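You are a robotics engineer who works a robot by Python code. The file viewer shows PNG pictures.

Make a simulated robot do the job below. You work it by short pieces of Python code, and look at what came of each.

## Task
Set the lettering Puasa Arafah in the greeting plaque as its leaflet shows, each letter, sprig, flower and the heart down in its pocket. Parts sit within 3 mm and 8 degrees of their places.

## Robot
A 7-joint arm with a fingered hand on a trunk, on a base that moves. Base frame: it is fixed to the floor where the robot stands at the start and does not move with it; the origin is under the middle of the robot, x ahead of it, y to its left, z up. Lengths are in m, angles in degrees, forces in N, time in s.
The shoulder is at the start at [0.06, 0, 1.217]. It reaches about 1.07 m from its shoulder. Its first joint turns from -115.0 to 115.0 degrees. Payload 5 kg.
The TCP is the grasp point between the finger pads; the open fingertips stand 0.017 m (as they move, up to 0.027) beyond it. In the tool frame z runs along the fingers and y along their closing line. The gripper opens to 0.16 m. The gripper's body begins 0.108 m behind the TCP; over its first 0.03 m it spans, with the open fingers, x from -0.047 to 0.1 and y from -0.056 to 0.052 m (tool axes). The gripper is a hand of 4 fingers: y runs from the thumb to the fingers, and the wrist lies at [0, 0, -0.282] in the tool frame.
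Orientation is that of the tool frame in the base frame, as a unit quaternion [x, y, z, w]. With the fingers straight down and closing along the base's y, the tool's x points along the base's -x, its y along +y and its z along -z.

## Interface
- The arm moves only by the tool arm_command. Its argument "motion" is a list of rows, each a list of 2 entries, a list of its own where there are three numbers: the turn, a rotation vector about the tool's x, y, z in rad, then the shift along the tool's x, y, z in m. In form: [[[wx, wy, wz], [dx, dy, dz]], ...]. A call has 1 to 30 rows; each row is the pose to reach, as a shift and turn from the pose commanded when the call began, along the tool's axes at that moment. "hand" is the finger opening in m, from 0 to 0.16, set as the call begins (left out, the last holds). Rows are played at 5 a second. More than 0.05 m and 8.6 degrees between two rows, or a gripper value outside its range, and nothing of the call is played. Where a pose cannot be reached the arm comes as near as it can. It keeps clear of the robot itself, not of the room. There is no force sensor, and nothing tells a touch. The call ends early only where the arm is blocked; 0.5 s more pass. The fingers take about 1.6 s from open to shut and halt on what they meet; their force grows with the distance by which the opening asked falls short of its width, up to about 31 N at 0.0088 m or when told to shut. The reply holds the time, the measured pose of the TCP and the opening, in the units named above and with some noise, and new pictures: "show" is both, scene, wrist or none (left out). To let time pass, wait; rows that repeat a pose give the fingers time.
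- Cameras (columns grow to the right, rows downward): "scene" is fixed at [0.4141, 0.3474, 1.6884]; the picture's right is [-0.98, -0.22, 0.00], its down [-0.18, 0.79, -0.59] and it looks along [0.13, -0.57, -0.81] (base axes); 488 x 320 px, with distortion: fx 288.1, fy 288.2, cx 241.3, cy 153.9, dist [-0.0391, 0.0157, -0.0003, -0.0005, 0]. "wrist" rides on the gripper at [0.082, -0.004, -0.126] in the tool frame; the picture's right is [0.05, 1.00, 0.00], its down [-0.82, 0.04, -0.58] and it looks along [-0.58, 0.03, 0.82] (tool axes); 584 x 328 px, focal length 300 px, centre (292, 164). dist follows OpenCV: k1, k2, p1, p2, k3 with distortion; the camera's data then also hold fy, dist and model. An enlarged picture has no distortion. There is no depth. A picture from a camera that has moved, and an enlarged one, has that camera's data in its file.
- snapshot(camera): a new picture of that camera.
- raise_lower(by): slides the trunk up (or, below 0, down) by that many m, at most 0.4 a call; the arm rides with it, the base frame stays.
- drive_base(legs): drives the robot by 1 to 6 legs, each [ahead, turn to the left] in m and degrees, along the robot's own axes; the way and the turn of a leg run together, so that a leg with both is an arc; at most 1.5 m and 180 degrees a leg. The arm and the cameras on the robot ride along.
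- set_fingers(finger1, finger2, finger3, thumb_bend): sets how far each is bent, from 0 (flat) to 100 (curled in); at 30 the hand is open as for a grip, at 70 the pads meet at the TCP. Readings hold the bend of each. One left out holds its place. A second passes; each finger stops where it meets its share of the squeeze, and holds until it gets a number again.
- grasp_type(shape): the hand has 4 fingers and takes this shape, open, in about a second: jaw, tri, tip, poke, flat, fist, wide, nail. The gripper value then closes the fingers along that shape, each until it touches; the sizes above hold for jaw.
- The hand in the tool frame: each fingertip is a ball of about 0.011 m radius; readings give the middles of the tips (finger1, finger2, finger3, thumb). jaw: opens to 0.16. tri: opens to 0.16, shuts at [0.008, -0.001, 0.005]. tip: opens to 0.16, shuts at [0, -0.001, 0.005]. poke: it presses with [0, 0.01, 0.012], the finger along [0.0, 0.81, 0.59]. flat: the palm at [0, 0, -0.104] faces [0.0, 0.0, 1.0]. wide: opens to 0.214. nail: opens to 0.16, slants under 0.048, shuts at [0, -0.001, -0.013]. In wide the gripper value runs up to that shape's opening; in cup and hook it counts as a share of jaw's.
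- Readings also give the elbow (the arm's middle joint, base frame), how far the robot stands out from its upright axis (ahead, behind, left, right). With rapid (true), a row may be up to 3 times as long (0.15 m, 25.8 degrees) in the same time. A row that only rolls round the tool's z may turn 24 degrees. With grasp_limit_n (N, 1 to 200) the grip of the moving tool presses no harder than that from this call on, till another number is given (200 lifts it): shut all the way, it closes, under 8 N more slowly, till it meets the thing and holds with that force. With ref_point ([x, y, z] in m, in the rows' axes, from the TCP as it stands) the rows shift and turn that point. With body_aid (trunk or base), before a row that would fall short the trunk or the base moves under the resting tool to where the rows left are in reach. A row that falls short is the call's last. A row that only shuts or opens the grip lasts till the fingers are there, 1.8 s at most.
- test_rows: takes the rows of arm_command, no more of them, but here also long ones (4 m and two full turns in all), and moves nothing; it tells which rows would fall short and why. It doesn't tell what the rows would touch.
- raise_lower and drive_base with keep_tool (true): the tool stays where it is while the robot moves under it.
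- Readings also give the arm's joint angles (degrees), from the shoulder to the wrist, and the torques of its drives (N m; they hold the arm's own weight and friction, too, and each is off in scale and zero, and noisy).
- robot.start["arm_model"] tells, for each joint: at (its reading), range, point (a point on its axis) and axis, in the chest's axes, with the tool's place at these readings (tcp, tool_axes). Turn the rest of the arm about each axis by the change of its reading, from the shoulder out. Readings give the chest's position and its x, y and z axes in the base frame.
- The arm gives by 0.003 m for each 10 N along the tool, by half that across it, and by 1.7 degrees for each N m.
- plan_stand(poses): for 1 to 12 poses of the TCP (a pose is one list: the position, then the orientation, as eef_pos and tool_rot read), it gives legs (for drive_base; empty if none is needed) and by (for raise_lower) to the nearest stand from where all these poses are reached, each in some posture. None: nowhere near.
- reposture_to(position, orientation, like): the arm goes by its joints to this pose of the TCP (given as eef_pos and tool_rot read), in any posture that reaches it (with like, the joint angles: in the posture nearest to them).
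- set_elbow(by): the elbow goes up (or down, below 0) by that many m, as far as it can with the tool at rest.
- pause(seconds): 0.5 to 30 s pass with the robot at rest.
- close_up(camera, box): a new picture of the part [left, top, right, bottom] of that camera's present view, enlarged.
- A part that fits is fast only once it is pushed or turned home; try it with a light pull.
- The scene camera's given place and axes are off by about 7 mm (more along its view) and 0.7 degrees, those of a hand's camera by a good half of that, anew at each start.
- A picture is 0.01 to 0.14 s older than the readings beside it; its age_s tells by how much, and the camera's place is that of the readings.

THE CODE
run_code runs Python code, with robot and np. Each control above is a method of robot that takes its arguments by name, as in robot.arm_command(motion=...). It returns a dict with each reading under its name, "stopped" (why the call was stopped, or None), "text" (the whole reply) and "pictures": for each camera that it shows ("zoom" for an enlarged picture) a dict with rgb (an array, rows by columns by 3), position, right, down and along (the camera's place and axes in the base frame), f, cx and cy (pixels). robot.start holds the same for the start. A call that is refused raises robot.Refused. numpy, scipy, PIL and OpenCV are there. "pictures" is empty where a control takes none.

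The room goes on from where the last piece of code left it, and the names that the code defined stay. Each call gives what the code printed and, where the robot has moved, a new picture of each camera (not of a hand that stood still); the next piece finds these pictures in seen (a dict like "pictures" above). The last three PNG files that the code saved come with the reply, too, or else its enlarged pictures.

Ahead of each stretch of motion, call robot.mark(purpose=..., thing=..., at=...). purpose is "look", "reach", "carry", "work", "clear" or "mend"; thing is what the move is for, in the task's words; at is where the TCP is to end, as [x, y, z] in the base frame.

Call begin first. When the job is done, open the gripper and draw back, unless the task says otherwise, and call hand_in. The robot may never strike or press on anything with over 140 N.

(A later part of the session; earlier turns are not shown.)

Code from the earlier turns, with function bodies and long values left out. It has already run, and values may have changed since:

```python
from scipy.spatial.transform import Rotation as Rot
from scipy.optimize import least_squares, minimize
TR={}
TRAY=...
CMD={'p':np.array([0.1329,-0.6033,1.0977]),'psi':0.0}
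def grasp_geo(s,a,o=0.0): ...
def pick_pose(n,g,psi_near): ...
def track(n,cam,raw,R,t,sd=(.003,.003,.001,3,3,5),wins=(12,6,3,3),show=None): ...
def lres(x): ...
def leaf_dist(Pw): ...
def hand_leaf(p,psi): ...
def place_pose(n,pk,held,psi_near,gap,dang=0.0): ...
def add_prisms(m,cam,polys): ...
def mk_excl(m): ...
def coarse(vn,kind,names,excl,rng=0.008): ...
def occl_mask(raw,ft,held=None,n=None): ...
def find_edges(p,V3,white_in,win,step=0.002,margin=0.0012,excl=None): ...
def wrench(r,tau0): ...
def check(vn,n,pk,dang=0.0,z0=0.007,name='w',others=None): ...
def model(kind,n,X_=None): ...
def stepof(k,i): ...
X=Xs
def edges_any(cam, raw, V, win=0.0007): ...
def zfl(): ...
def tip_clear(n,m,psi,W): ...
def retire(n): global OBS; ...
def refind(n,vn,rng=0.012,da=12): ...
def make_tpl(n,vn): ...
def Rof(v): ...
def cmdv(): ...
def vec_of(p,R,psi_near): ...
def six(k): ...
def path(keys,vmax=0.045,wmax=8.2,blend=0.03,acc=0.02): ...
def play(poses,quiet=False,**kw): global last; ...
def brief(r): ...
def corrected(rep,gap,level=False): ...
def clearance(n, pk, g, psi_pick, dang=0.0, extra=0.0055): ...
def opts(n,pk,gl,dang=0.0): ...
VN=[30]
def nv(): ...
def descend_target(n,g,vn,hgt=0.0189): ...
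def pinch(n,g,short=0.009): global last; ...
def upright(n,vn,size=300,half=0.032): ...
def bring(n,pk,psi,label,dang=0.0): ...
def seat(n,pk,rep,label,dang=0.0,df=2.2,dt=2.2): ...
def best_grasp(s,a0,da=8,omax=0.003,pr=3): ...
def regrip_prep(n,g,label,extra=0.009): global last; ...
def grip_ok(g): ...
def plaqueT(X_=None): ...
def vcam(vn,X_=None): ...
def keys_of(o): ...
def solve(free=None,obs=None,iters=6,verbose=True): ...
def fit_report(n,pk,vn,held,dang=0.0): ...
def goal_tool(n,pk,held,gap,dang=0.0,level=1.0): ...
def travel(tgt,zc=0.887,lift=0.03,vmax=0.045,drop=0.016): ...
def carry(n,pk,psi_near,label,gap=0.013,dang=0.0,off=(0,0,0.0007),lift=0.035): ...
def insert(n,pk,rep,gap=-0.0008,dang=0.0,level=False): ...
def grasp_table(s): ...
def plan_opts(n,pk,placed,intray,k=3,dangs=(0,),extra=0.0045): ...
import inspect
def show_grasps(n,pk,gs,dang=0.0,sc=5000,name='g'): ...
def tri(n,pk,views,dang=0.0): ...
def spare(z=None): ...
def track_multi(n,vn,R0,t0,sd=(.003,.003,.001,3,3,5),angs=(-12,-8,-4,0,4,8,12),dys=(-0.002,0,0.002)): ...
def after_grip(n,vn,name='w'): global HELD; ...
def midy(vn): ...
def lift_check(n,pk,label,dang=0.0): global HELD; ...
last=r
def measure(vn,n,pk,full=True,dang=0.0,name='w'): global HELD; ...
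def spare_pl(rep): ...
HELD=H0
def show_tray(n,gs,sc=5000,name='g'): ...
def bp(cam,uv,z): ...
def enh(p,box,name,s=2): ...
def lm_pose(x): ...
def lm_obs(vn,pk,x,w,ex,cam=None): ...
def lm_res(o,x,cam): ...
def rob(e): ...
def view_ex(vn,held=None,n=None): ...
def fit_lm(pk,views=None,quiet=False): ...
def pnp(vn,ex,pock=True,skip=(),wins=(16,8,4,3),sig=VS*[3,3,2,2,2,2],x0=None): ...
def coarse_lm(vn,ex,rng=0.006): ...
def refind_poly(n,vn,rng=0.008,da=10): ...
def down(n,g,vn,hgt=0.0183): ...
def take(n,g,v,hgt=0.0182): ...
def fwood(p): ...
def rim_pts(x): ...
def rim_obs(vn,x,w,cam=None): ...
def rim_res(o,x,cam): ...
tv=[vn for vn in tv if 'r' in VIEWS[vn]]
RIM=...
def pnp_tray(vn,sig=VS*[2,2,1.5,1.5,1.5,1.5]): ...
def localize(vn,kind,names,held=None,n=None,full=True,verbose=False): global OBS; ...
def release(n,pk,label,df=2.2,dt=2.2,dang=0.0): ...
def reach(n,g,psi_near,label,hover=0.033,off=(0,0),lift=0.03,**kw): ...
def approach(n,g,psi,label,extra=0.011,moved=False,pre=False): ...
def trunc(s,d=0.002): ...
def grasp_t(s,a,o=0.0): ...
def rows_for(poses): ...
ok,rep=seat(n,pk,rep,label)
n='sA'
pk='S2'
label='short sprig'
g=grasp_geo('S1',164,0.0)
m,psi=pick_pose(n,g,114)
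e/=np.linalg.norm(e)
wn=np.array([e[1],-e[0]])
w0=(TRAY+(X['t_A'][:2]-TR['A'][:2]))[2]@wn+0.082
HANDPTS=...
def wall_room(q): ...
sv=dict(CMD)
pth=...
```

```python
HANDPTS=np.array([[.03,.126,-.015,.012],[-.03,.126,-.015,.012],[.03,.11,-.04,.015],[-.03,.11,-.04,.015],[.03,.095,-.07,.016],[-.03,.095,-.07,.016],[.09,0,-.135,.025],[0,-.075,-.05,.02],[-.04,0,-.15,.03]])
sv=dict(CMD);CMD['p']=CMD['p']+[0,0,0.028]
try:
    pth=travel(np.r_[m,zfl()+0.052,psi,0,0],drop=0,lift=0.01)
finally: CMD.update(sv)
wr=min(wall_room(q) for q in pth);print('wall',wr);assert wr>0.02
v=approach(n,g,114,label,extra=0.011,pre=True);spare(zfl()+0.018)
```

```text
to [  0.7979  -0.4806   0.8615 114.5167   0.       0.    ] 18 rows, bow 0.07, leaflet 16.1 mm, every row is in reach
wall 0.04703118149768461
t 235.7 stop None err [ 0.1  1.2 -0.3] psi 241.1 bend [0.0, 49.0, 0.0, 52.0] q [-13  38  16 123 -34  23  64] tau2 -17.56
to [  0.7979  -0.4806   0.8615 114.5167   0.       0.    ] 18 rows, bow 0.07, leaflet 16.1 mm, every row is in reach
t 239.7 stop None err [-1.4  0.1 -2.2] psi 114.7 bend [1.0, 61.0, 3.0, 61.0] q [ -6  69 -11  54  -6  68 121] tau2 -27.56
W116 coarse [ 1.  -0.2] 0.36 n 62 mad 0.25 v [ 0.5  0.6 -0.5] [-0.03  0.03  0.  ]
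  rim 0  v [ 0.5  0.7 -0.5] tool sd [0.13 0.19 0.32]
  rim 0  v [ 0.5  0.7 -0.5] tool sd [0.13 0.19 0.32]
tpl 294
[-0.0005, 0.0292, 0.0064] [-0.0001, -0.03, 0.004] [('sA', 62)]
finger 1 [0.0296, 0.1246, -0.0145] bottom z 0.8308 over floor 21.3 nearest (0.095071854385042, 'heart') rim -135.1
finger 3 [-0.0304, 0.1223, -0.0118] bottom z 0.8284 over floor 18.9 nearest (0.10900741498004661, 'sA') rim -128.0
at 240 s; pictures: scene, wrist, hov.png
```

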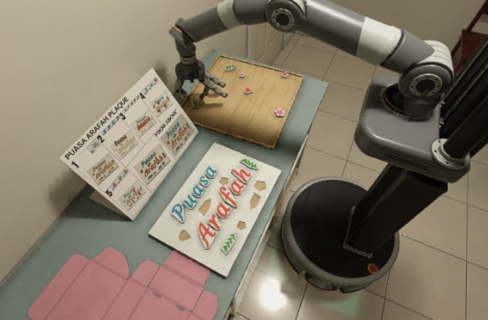

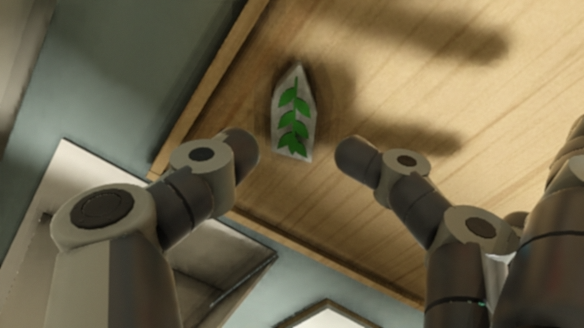

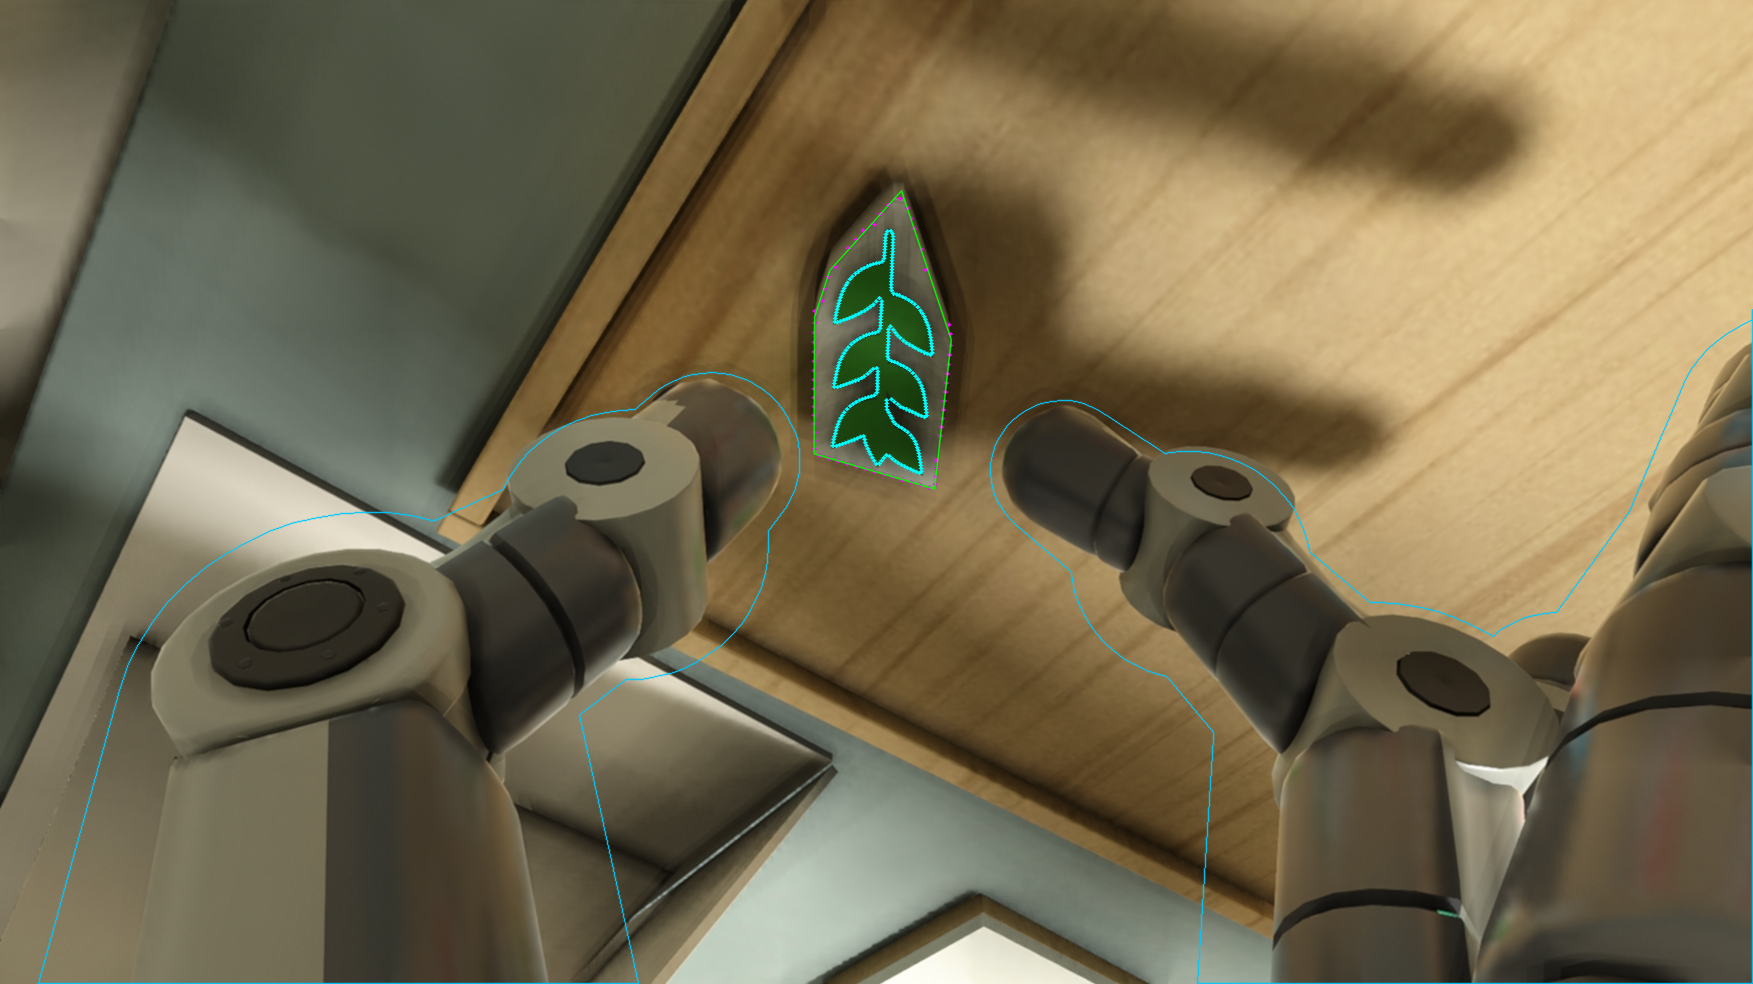

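```python
tv2=tv+['W108','W109','W110'];cams={vn:vcam(vn) for vn in tv2}
for w in(20,10,4):
    ob=[o for o in(rim_obs(vn,RIM,w if vn in('W108','W109','W110') else 4,cams[vn]) for vn in tv2) if o];x0=RIM.copy()
    s=least_squares(lambda y:np.r_[np.concatenate([rob(rim_res(o,x0+y*0.005,cams[o['vn']])/(w/4))*0.4 for o in ob]),y],np.zeros(9));RIM=x0+s.x*0.005
print(RIM.round(4))
for o in ob[-3:]:
    r=rim_res(o,RIM,cams[o['vn']]);print(o['vn'],[(int(e_),int((o['i']//110==e_).sum()),round(float(np.median(r[o['i']//110==e_])),1)) for e_ in np.unique(o['i']//110)])
src=inspect.getsource(pnp_tray).replace("!=3;","!=9;");exec(src)
pnp_tray(v);print(make_tpl(n,v))
if take(n,g,v,hgt=0.0180):
    print(lift_check(n,pk,label),HELD[1])
```

```text
[ 0.4339 -0.3262  0.3628 -0.7777  0.7972 -0.8467  0.8686 -0.3923  0.8159]
W108 [(2, 15, 0.8), (3, 44, -1.3)]
W109 [(2, 3, 1.4), (3, 44, 0.7)]
W110 [(2, 3, 1.6), (3, 43, 0.5)]
  rim 47 mad 0.46 v [0.4 1.7 0.2] tool sd [0.11 0.16 0.32]
294
shift [  2.1  -0.3 -31.6] -0.3 nearest heart 181.5 mm, rim 8.1 mm
t 241.0 stop None err [ 0.9  0.4 -1.3] psi 114.2 bend [1.0, 61.0, 3.0, 61.0] q [ -6  73 -11  50  -6  67 122] tau2 -28.95
W117 coarse [0.4 0.4] 0.34 n 67 mad 0.35 v [ 0.5 -0.3  0.7] [ 0.03  0.02 -0.  ]
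  rim 45 mad 0.38 v [0.2 0.6 0.9] tool sd [0.08 0.13 0.23]
tool-floor 19.3 aim in tool [-0.9  2.5] tips [[0.0296, 0.1246, -0.0145], [-0.0005, 0.0292, 0.0064], [-0.0304, 0.1223, -0.0118], [-0.0001, -0.03, 0.004]]
t 241.5 stop None err [-0.6  1.2 -2. ] psi 114.2 bend [1.0, 61.0, 3.0, 61.0] q [ -6  73 -11  50  -6  67 122] tau2 -28.76
W118 coarse [-0.2  0.4] 0.35 n 67 mad 0.27 v [ 0.1 -0.2  0.2] [ 0.02 -0.    0.01]
  rim 44 mad 0.38 v [-0.1  0.8  0.3] tool sd [0.08 0.13 0.23]
tool-floor 18.2
t 242.8 stop None err [-0.6  1.2 -1.7] psi 114.2 bend [1.0, 64.0, 8.0, 65.0] q [ -6  73 -11  50  -6  67 122] tau2 -28.38
N 65.9 [0.0004, 0.0228, 0.0076] [0.0003, -0.0238, 0.0039] centres-w 20.1
d [-0.03  0.    0.05] mm rot [-0.   -0.03  0.  ]  n 294/294 mad 0.20 sd [0.18 0.02 0.29 0.33 0.24 0.05] [-0.7  0.6  6. ]
moved in pinch [-0.1 -1.9  0.5] [-0.7 -0.2 -0. ] seen 1.00
t 243.8 stop None err [0.3 1.7 0.3] psi 114.2 bend [1.0, 64.0, 13.0, 66.0] q [ -5  72  -9  51  -8  67 122] tau2 -28.14
[[0.0296, 0.1246, -0.0145], [-0.0003, 0.0219, 0.0066], [-0.0299, 0.1099, -0.0033], [0.0004, -0.0225, 0.0055]]
d [-0.01  0.    0.01] mm rot [-0.02 -0.01 -0.  ]  n 294/294 mad 0.25 sd [0.19 0.02 0.29 0.34 0.25 0.06] [-0.8  0.6  6.4]
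moved in lift [-0.1  0.   0.4] [-1.8 -0.1  0. ]
True [-0.0008  0.0006  0.0064]
at 244 s; pictures: scene, wrist, w.png
```

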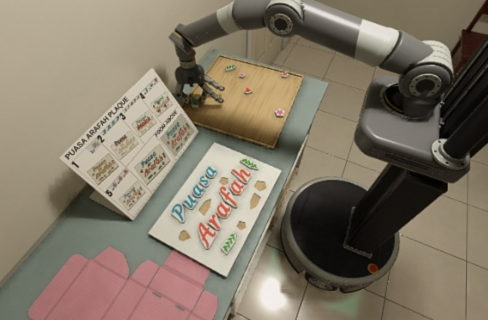

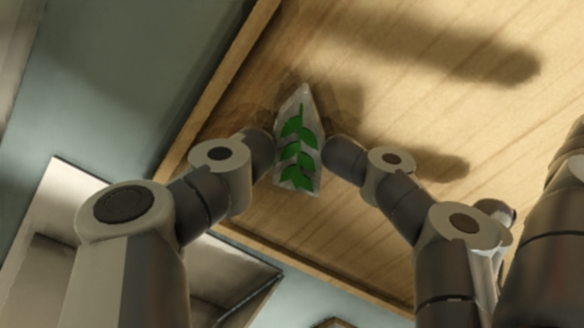

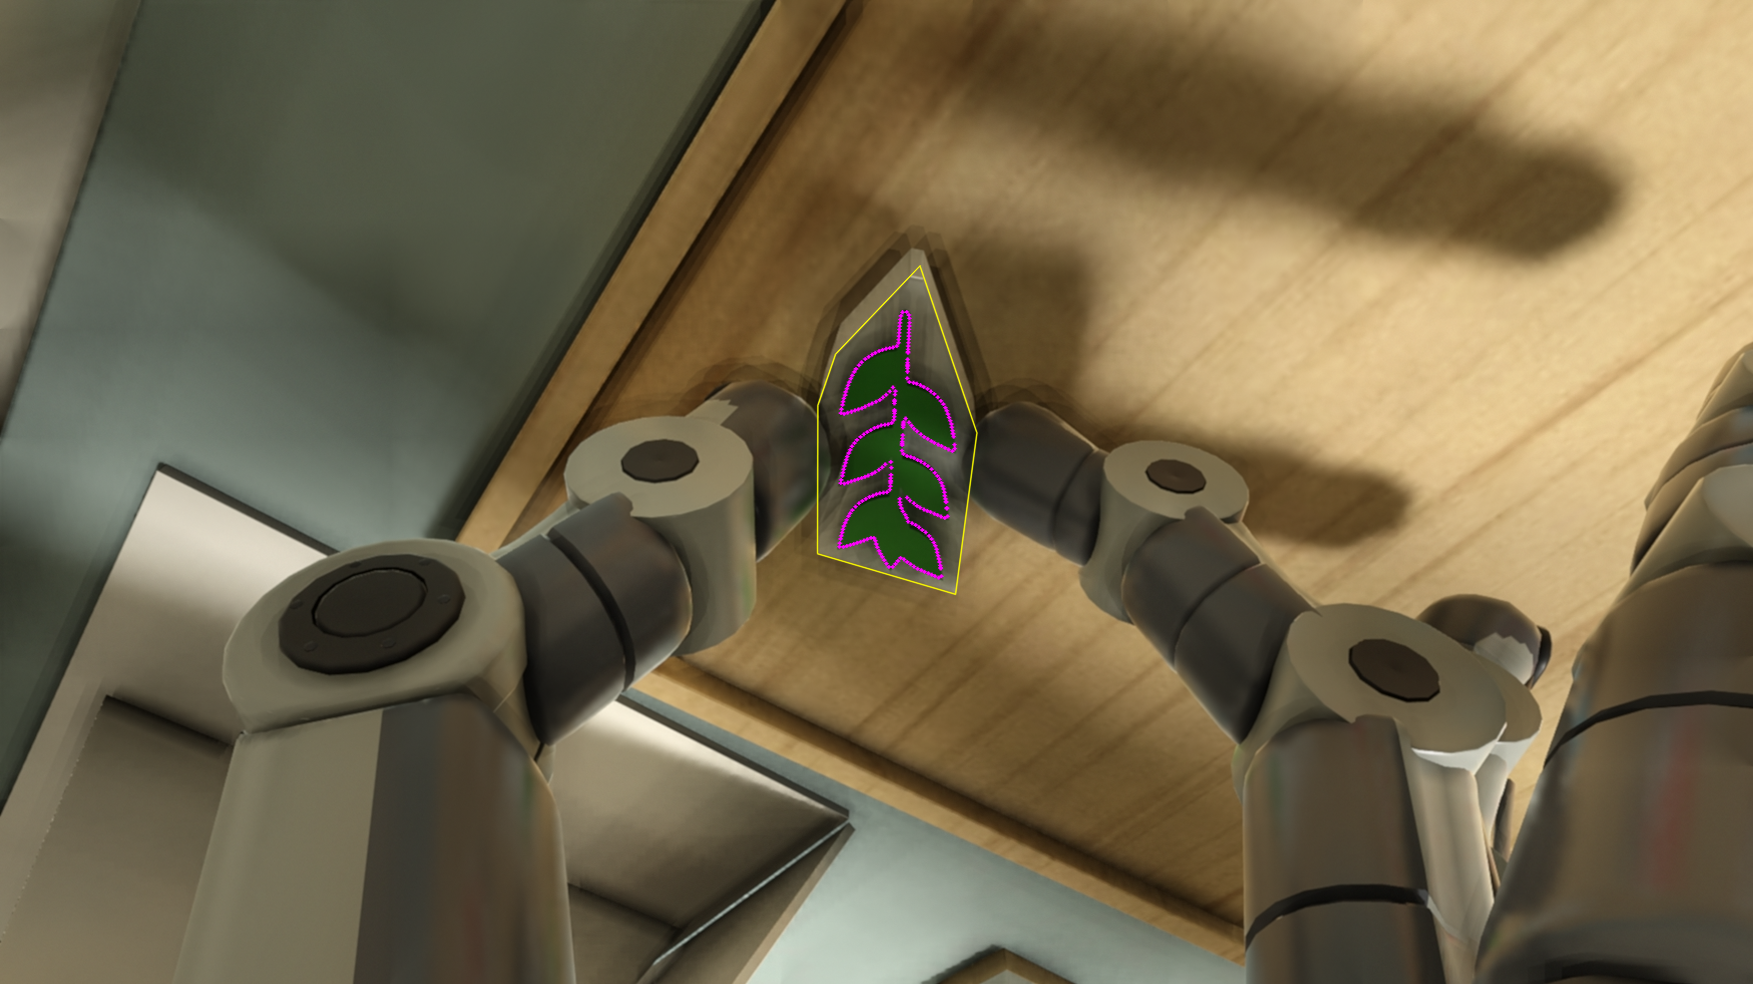

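```python
def bring_up(n,pk,psi,label,dang=0.0):
    global HELD
    H0=HELD;yaw=np.arctan2(H0[0][1,0]+H0[0][0,1],H0[0][0,0]-H0[0][1,1])
    HELD=(Rot.from_euler('z',yaw).as_matrix()@np.diag([1,-1,-1.]),H0[1].copy())
    try: carry(n,pk,psi,label,dang=dang)
    finally: HELD=H0
    v=nv();return measure(v,n,pk,dang=dang)
def seat(n,pk,rep,label,dang=0.0,df=2.2,dt=2.2,level=None):
    lev=np.degrees(np.linalg.norm(rep['Rw'][:2,2]))>0.9 if level is None else level
    gap=min(0.0007,max(-0.0012,rep['gap']-rep['tips']-(0.0006 if lev else 0)-0.0002))
    rep=insert(n,pk,rep,gap,dang,lev)
    if rep['marg']>-0.00045 and rep['gap']<0.0014: return release(n,pk,label,df,dt,dang),rep
    print('not released');return False,rep
print(np.degrees(HELD[0][:2,2]))
p,Rt=goal_tool(n,pk,HELD,0.013,0);pth=travel(vec_of(p,Rt,259),lift=0.035);wr=min(wall_room(q) for q in pth);print('wall',wr);assert wr>0.02
rep=bring_up(n,pk,259,label);spare_pl(rep)
```

```text
[ 0.3929 -2.2474]
to [  0.4612  -0.0902   0.8468 258.6309   2.248    0.393 ] 21 rows, bow 0.18, leaflet 16.5 mm, every row is in reach
wall 0.044656621743523486
to [  0.461   -0.0901   0.8475 258.6309   0.       0.    ] 21 rows, bow 0.18, leaflet 16.5 mm, every row is in reach
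t 248.4 stop None err [-1.   1.  -0.8] psi 258.6 bend [1.0, 64.0, 13.0, 66.0] q [-30  43  18 118 -38  27  65] tau2 -18.62
d [ 0.01 -0.   -0.02] mm rot [-0.03  0.01 -0.  ]  n 294/294 mad 0.26 sd [0.19 0.02 0.3  0.37 0.26 0.06] [-0.5  0.6  6.4]
W121 coarse [-0.   0.6] 0.95 letters [('h', 79, 0.35), ('f', 385, 0.31), ('ra2', 183, 0.39)] pockets [('S2', 27, 0.21), ('fr', 42, 0.14), ('fb', 51, 0.09)] sd [0.14 0.23 0.1 ]
held d [-0.31  0.03  0.34] mm rot [ 0.04  0.26 -0.14]  n 294/294 mad 0.26 sd [0.18 0.02 0.29 0.36 0.25 0.05] [-0.8  0.7  6.7]
sA: off [0.38 0.37] mm, turn 0.04, gap 12.28..13.56, margin 0.11, tilt [-2.7  0.4] | tips above [13.7 12.7] | tool-cmd [-0.24  0.49 -0.53] -0.09
finger 1 bend 1.0 over plaque at seat 22.8 [(0.0068, 'f'), (0.0311, 'ra1')]
finger 3 bend 13.0 over plaque at seat 11.8 [(0.0091, 'ra2'), (0.0241, 'f')]
at 248 s; pictures: scene, wrist, w.png
```

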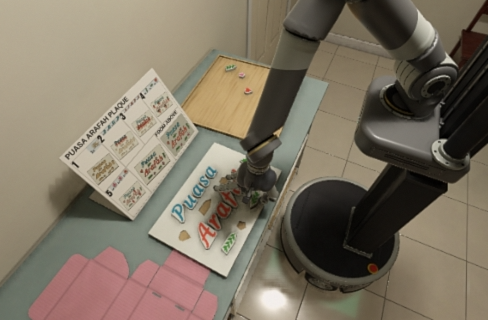

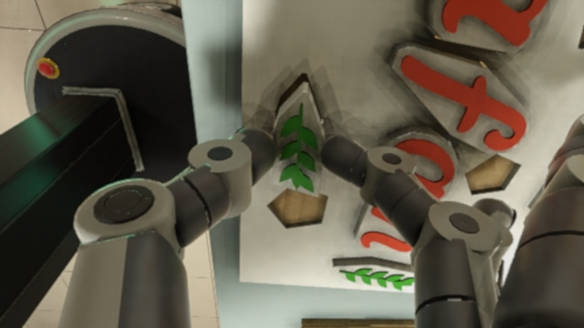

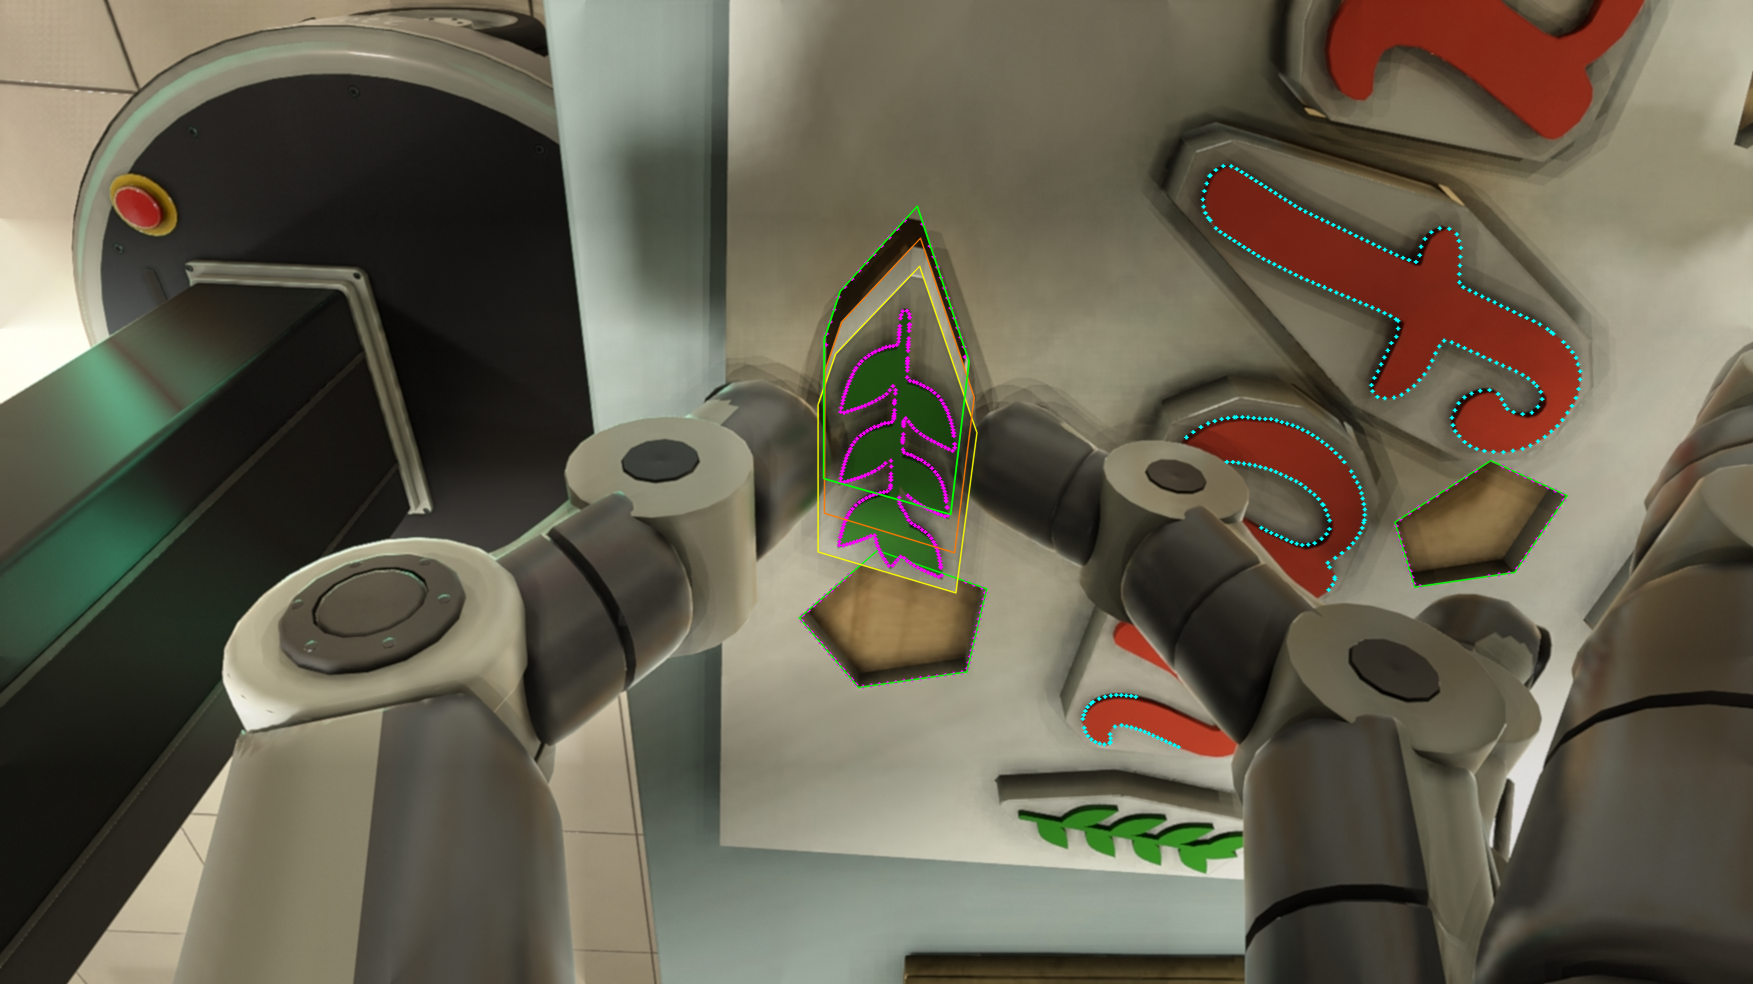

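```python
ok,rep=seat(n,pk,rep,label)
```

```text
t 249.6 stop None err [ 0.8  0.6 -0.3] psi 258.5 bend [1.0, 64.0, 15.0, 65.0] q [-27  46  20 116 -39  29  64] tau2 -18.92
d [ 0.01 -0.   -0.02] mm rot [0.01 0.02 0.  ]  n 293/294 mad 0.24 sd [0.18 0.02 0.29 0.36 0.24 0.05] [-0.6  0.3  6.4]
W122 coarse [-1.2  1.2] 0.92 letters [('h', 89, 0.27), ('f', 385, 0.35), ('ra2', 135, 0.49)] pockets [('S2', 12, 0.32), ('fr', 15, 0.09), ('fb', 65, 0.09)] sd [0.18 0.23 0.1 ]
held d [0. 0. 0.] mm rot [-0.  0. -0.]  n 293/294 mad 0.24 sd [0.18 0.02 0.28 0.36 0.24 0.05] [-0.6  0.3  6.4]
sA: off [ 0.78 -1.01] mm, turn -0.13, gap -0.35..0.17, margin -0.44, tilt [-1.1  0.1] | tips above [-0.5  1.2] | tool-cmd [ 0.59 -0.64 -0.35] -0.22
t 250.9 stop None err [ 0.7  1.  -0.3] psi 258.5 bend [1.0, 62.0, 12.0, 61.0] q [-27  46  20 116 -39  29  64] tau2 -18.33
[-0.0003, 0.0219, 0.0066] [-0.0003, -0.0248, 0.0047] -> [-0.0003, 0.0266, 0.0062] [0.0005, -0.0325, 0.0046]
W123 coarse [-1.2  1.2] 0.92 letters [('h', 147, 0.34), ('f', 385, 0.35), ('ra2', 127, 0.46)] pockets [('fr', 17, 0.18), ('fb', 65, 0.08)] sd [0.21 0.23 0.1 ]
check sA top above plaque 8.0..8.2 mm off [-0.2  -0.27] d [-0.2  -0.27  1.1 ] mm rot [0.08 0.23 0.3 ]  n 293/294 mad 0.24 sd [0.04 0.18 0.31 0.26 0.36 0.06]
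DOWN
at 251 s; pictures: scene, wrist, w.png
```

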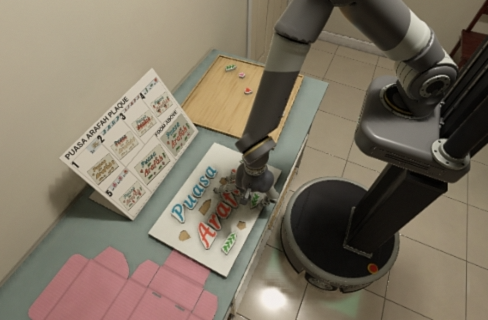

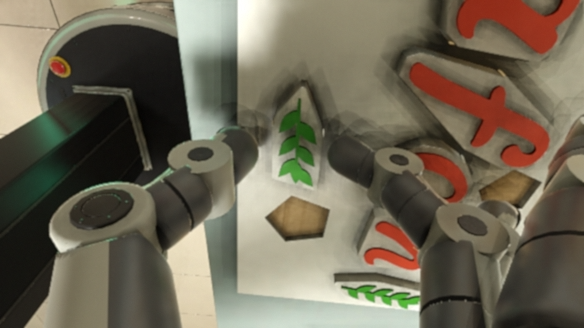

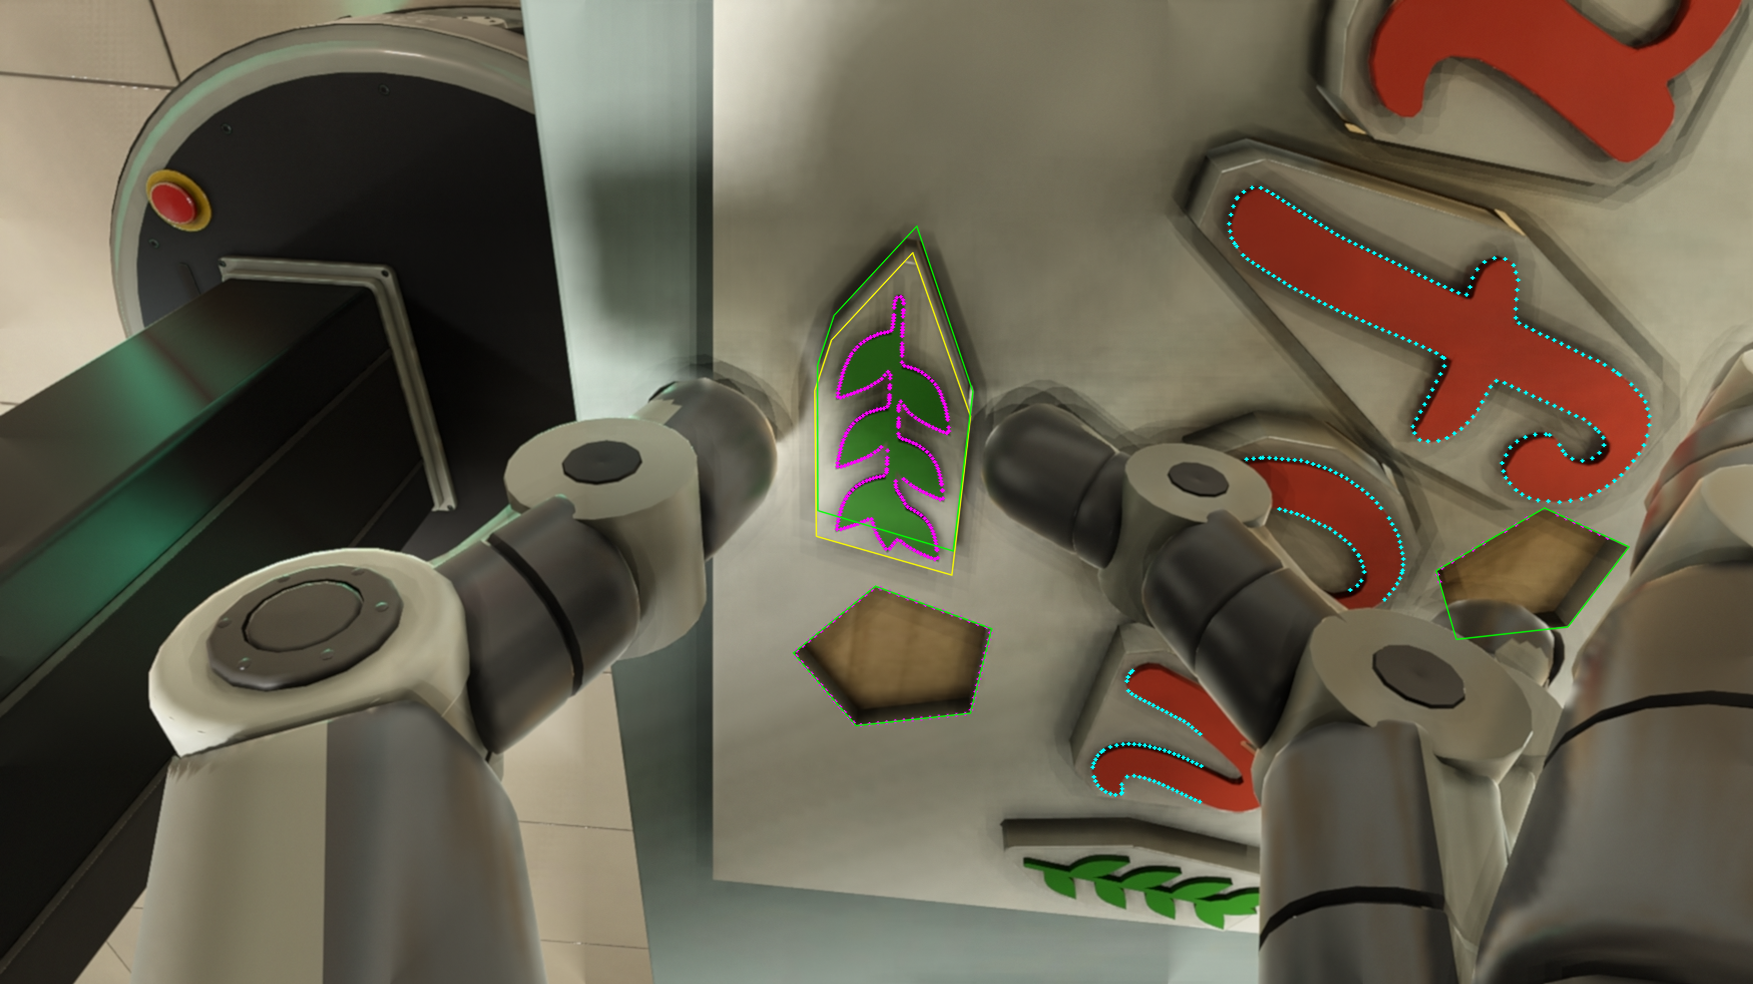

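```python
n='sB';pk='S1';label='short sprig';g=grasp_t('S1',70,0.0);clearance(n,pk,g,302)
m,psi=pick_pose(n,g,302);pth=travel(np.r_[m,zfl()+0.052,psi,0,0],drop=0);wr=min(wall_room(q) for q in pth);print('wall',wr);assert wr>0.012
v=approach(n,g,302,label,extra=0.011);spare(zfl()+0.018)
```

```text
sB->S1 a=70 w=57.7 n=(-12, -4) psi 302 -> 341 | tray f,t [75.7 45.4] rim [48.7 27.5] | plaque f,t [17.7 12.8] | leaflet 295 143
to [  0.7093  -0.7542   0.8615 301.6413   0.       0.    ] 19 rows, bow 0.00, leaflet 66.3 mm, every row is in reach
wall 0.04775056536826318
to [  0.7093  -0.7542   0.8615 301.6413   0.       0.    ] 19 rows, bow 0.00, leaflet 66.3 mm, every row is in reach
t 255.2 stop None err [ 0.9  1.  -2.3] psi 301.7 bend [2.0, 53.0, 3.0, 53.0] q [ 32  76  27  45 -50  76 -75] tau2 -29.3
W124 coarse [-0.8 -0.8] 0.37 n 75 mad 0.31 v [0.5 0.  0.4] [ 0.03  0.08 -0.06]
  rim 78 mad 0.36 v [0.6 0.2 0.3] tool sd [0.07 0.07 0.12]
  rim 78 mad 0.37 v [0.6 0.1 0.3] tool sd [0.07 0.07 0.12]
tpl 295
[-0.0001, 0.046, 0.006] [0.0002, -0.0467, 0.0041] [('sB', 65), ('fs', 10)]
finger 1 [0.0298, 0.1231, -0.013] bottom z 0.8299 over floor 20.4 nearest (0.09242919303652236, 'sB') rim -18.6
finger 3 [-0.0298, 0.1217, -0.0123] bottom z 0.8291 over floor 19.5 nearest (0.09728806712801713, 'sB') rim 19.0
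at 255 s; pictures: scene, wrist, hov.png
```

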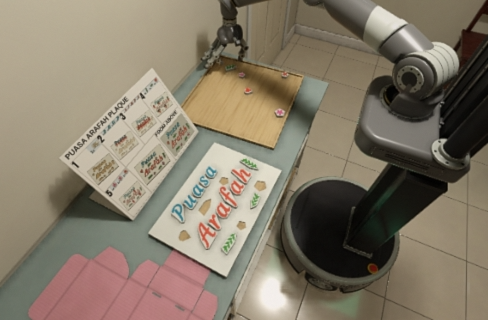

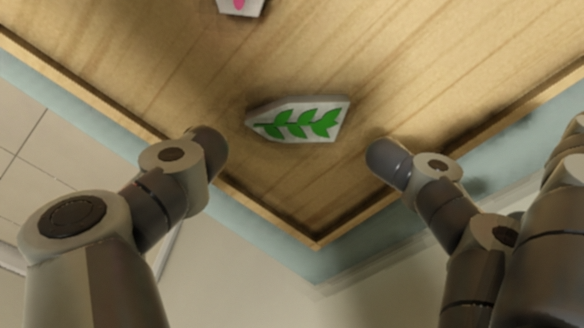

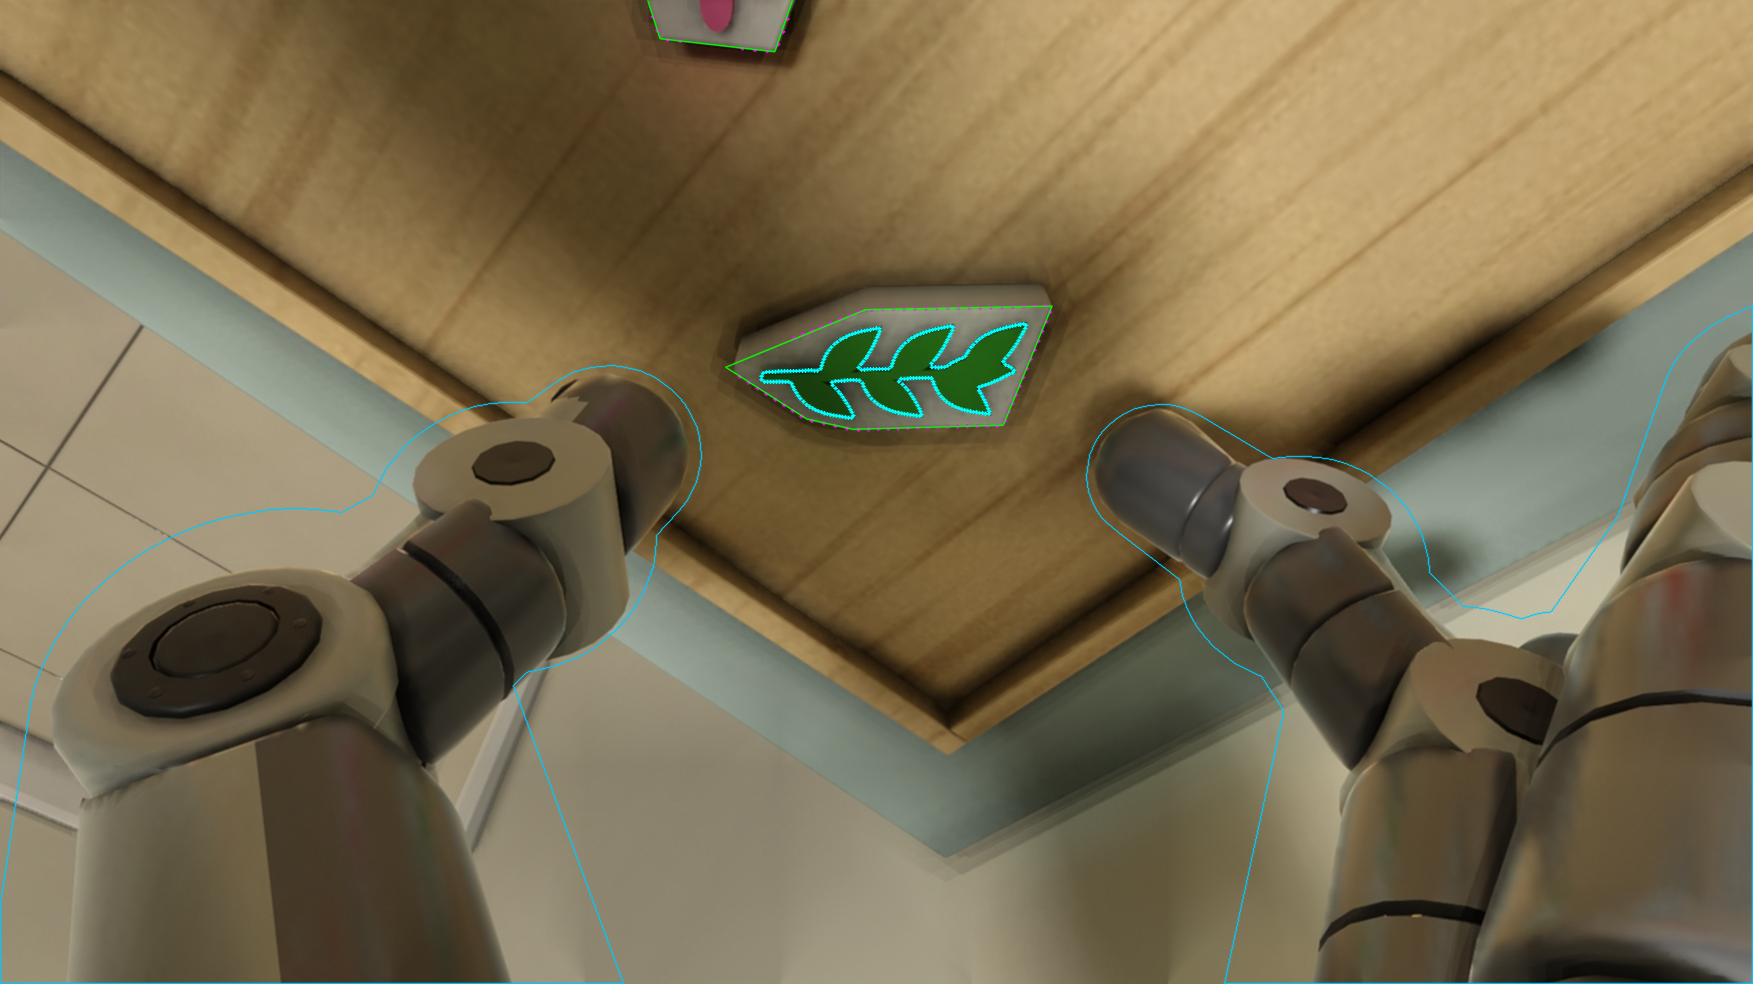

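```python
def pinch(n,g,short=0.009):
    global last
    b=last['bend'];N=float(70-(g['w']-short)/0.004);r=robot.set_fingers(finger1=float(min(b[0],4)),finger2=N,finger3=float(min(b[2],4)),thumb_bend=N);last=r;brief(r)
    f=r['fingertips'];print('N %.1f'%N,f[1],f[3],'centres-w %.1f'%((f[1][1]-f[3][1]-g['w'])*1e3))
    v=nv();after_grip(n,v);return v
if take(n,g,v,hgt=0.0183):
    print(lift_check(n,pk,label),HELD[1])
```

```text
shift [ -1.6  -0.4 -32.5] 0.1 nearest fs 45.1 mm, rim 26.7 mm
t 256.4 stop None err [ 1.1 -0.7 -0.4] psi 301.7 bend [2.0, 53.0, 3.0, 53.0] q [ 32  79  27  43 -50  74 -74] tau2 -28.71
W125 coarse [ 0.4 -0.2] 0.35 n 82 mad 0.64 v [ 0.4 -0.2 -0.1] [0.06 0.01 0.06]
  rim 67 mad 0.30 v [ 0.7 -0.3 -0.2] tool sd [0.06 0.06 0.1 ]
tool-floor 18.9 aim in tool [1.2 0.9] tips [[0.0298, 0.1231, -0.013], [-0.0001, 0.046, 0.006], [-0.0298, 0.1217, -0.0123], [0.0002, -0.0467, 0.0041]]
t 257.7 stop None err [ 0.8 -0.7 -0.7] psi 301.7 bend [5.0, 55.0, 8.0, 58.0] q [ 32  79  27  43 -50  74 -74] tau2 -28.94
N 58.1 [0.0003, 0.0409, 0.0077] [0.0005, -0.0372, 0.004] centres-w 20.4
d [-0.    0.    0.01] mm rot [ 0.02 -0.01  0.01]  n 294/295 mad 0.20 sd [0.1  0.03 0.16 0.27 0.3  0.17] [1.4 7.5 6.9]
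moved in pinch [0.1 2.1 0.4] [ 0.9  0.1 -0.2] seen 1.00
t 258.9 stop None err [ 0.7  1.  -3. ] psi 301.7 bend [6.0, 55.0, 10.0, 59.0] q [ 32  77  27  45 -50  74 -74] tau2 -29.21
[[0.0296, 0.1178, -0.009], [0.0004, 0.0406, 0.0077], [-0.03, 0.1129, -0.0047], [0.0, -0.0363, 0.004]]
d [-0.  0.  0.] mm rot [ 0.   -0.01  0.  ]  n 292/295 mad 0.19 sd [0.11 0.03 0.16 0.27 0.29 0.17] [1.4 8.4 7.1]
moved in lift [0.  0.8 0.2] [ 0.3 -0.  -0. ]
True [0.0014 0.0084 0.0071]
at 259 s; pictures: scene, wrist, w.png
```

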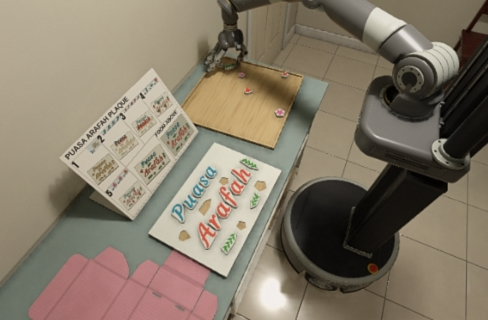

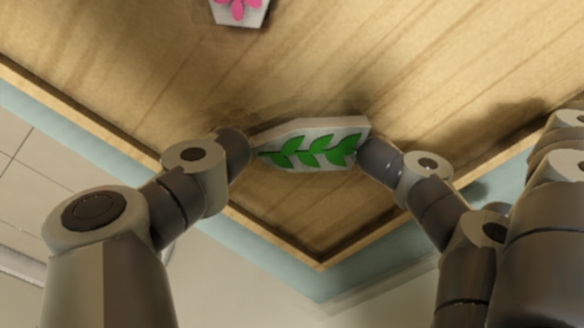

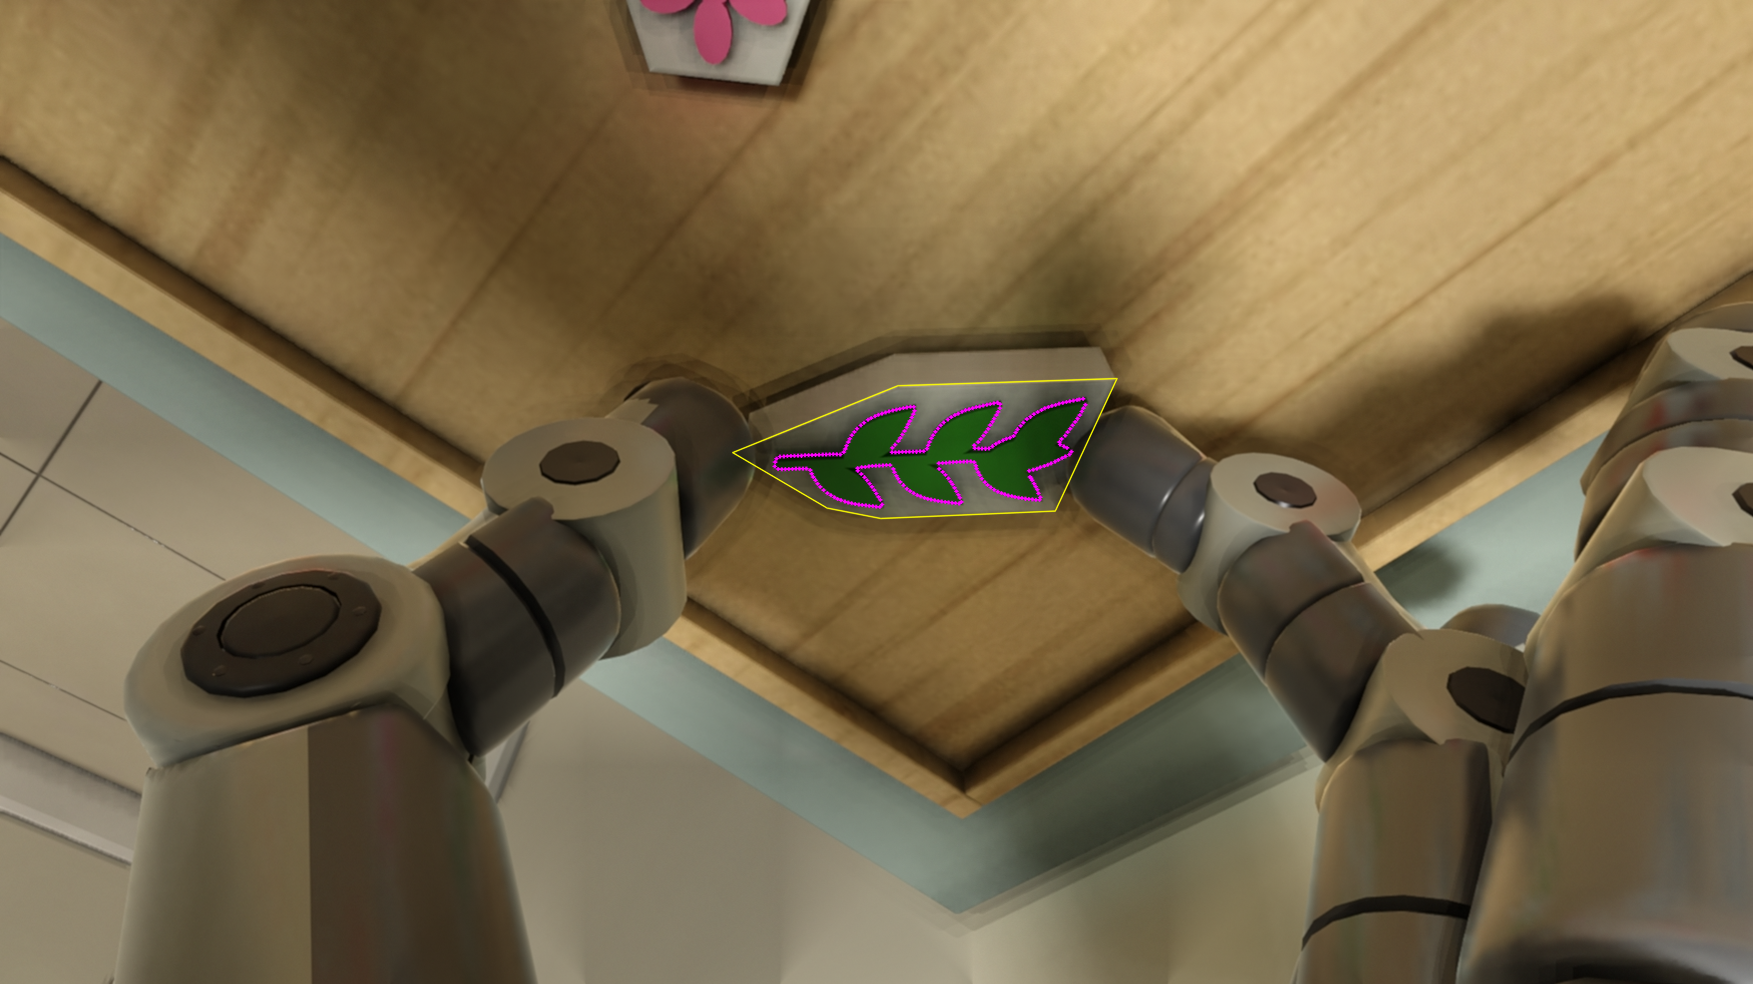

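```python
r=robot.pause(seconds=1.0);last=r;brief(r);print(r['fingertips'])
pv='W%d'%VN[0];v=nv();o=track_multi(n,v,HELD[0],HELD[1]+[0,midy(v)-midy(pv),0],sd=(.003,.003,.002,8,5,5),angs=(0,))
print(np.round((o[1]-HELD[1])*1e3,2),np.round(np.degrees(Rot.from_matrix(o[0]@HELD[0].T).as_rotvec()),2),np.degrees(o[0][:2,2]));HELD=(o[0],o[1])
```

```text
t 259.9 stop None err [ 0.9  1.  -2.6] psi 301.7 bend [6.0, 55.0, 10.0, 59.0] q [ 32  77  27  45 -50  74 -74] tau2 -28.38
[[0.0296, 0.1178, -0.009], [0.0004, 0.0406, 0.0077], [-0.03, 0.1129, -0.0047], [0.0, -0.0363, 0.004]]
d [ 0. -0. -0.] mm rot [0. 0. 0.]  n 291/295 mad 0.18 sd [0.11 0.03 0.16 0.27 0.29 0.17] [1.4 8.4 7.1]
[0. 0. 0.] [ 0.01 -0.02 -0.01] [0.7167 1.4952]
at 260 s; pictures: scene, wrist, w.png
```

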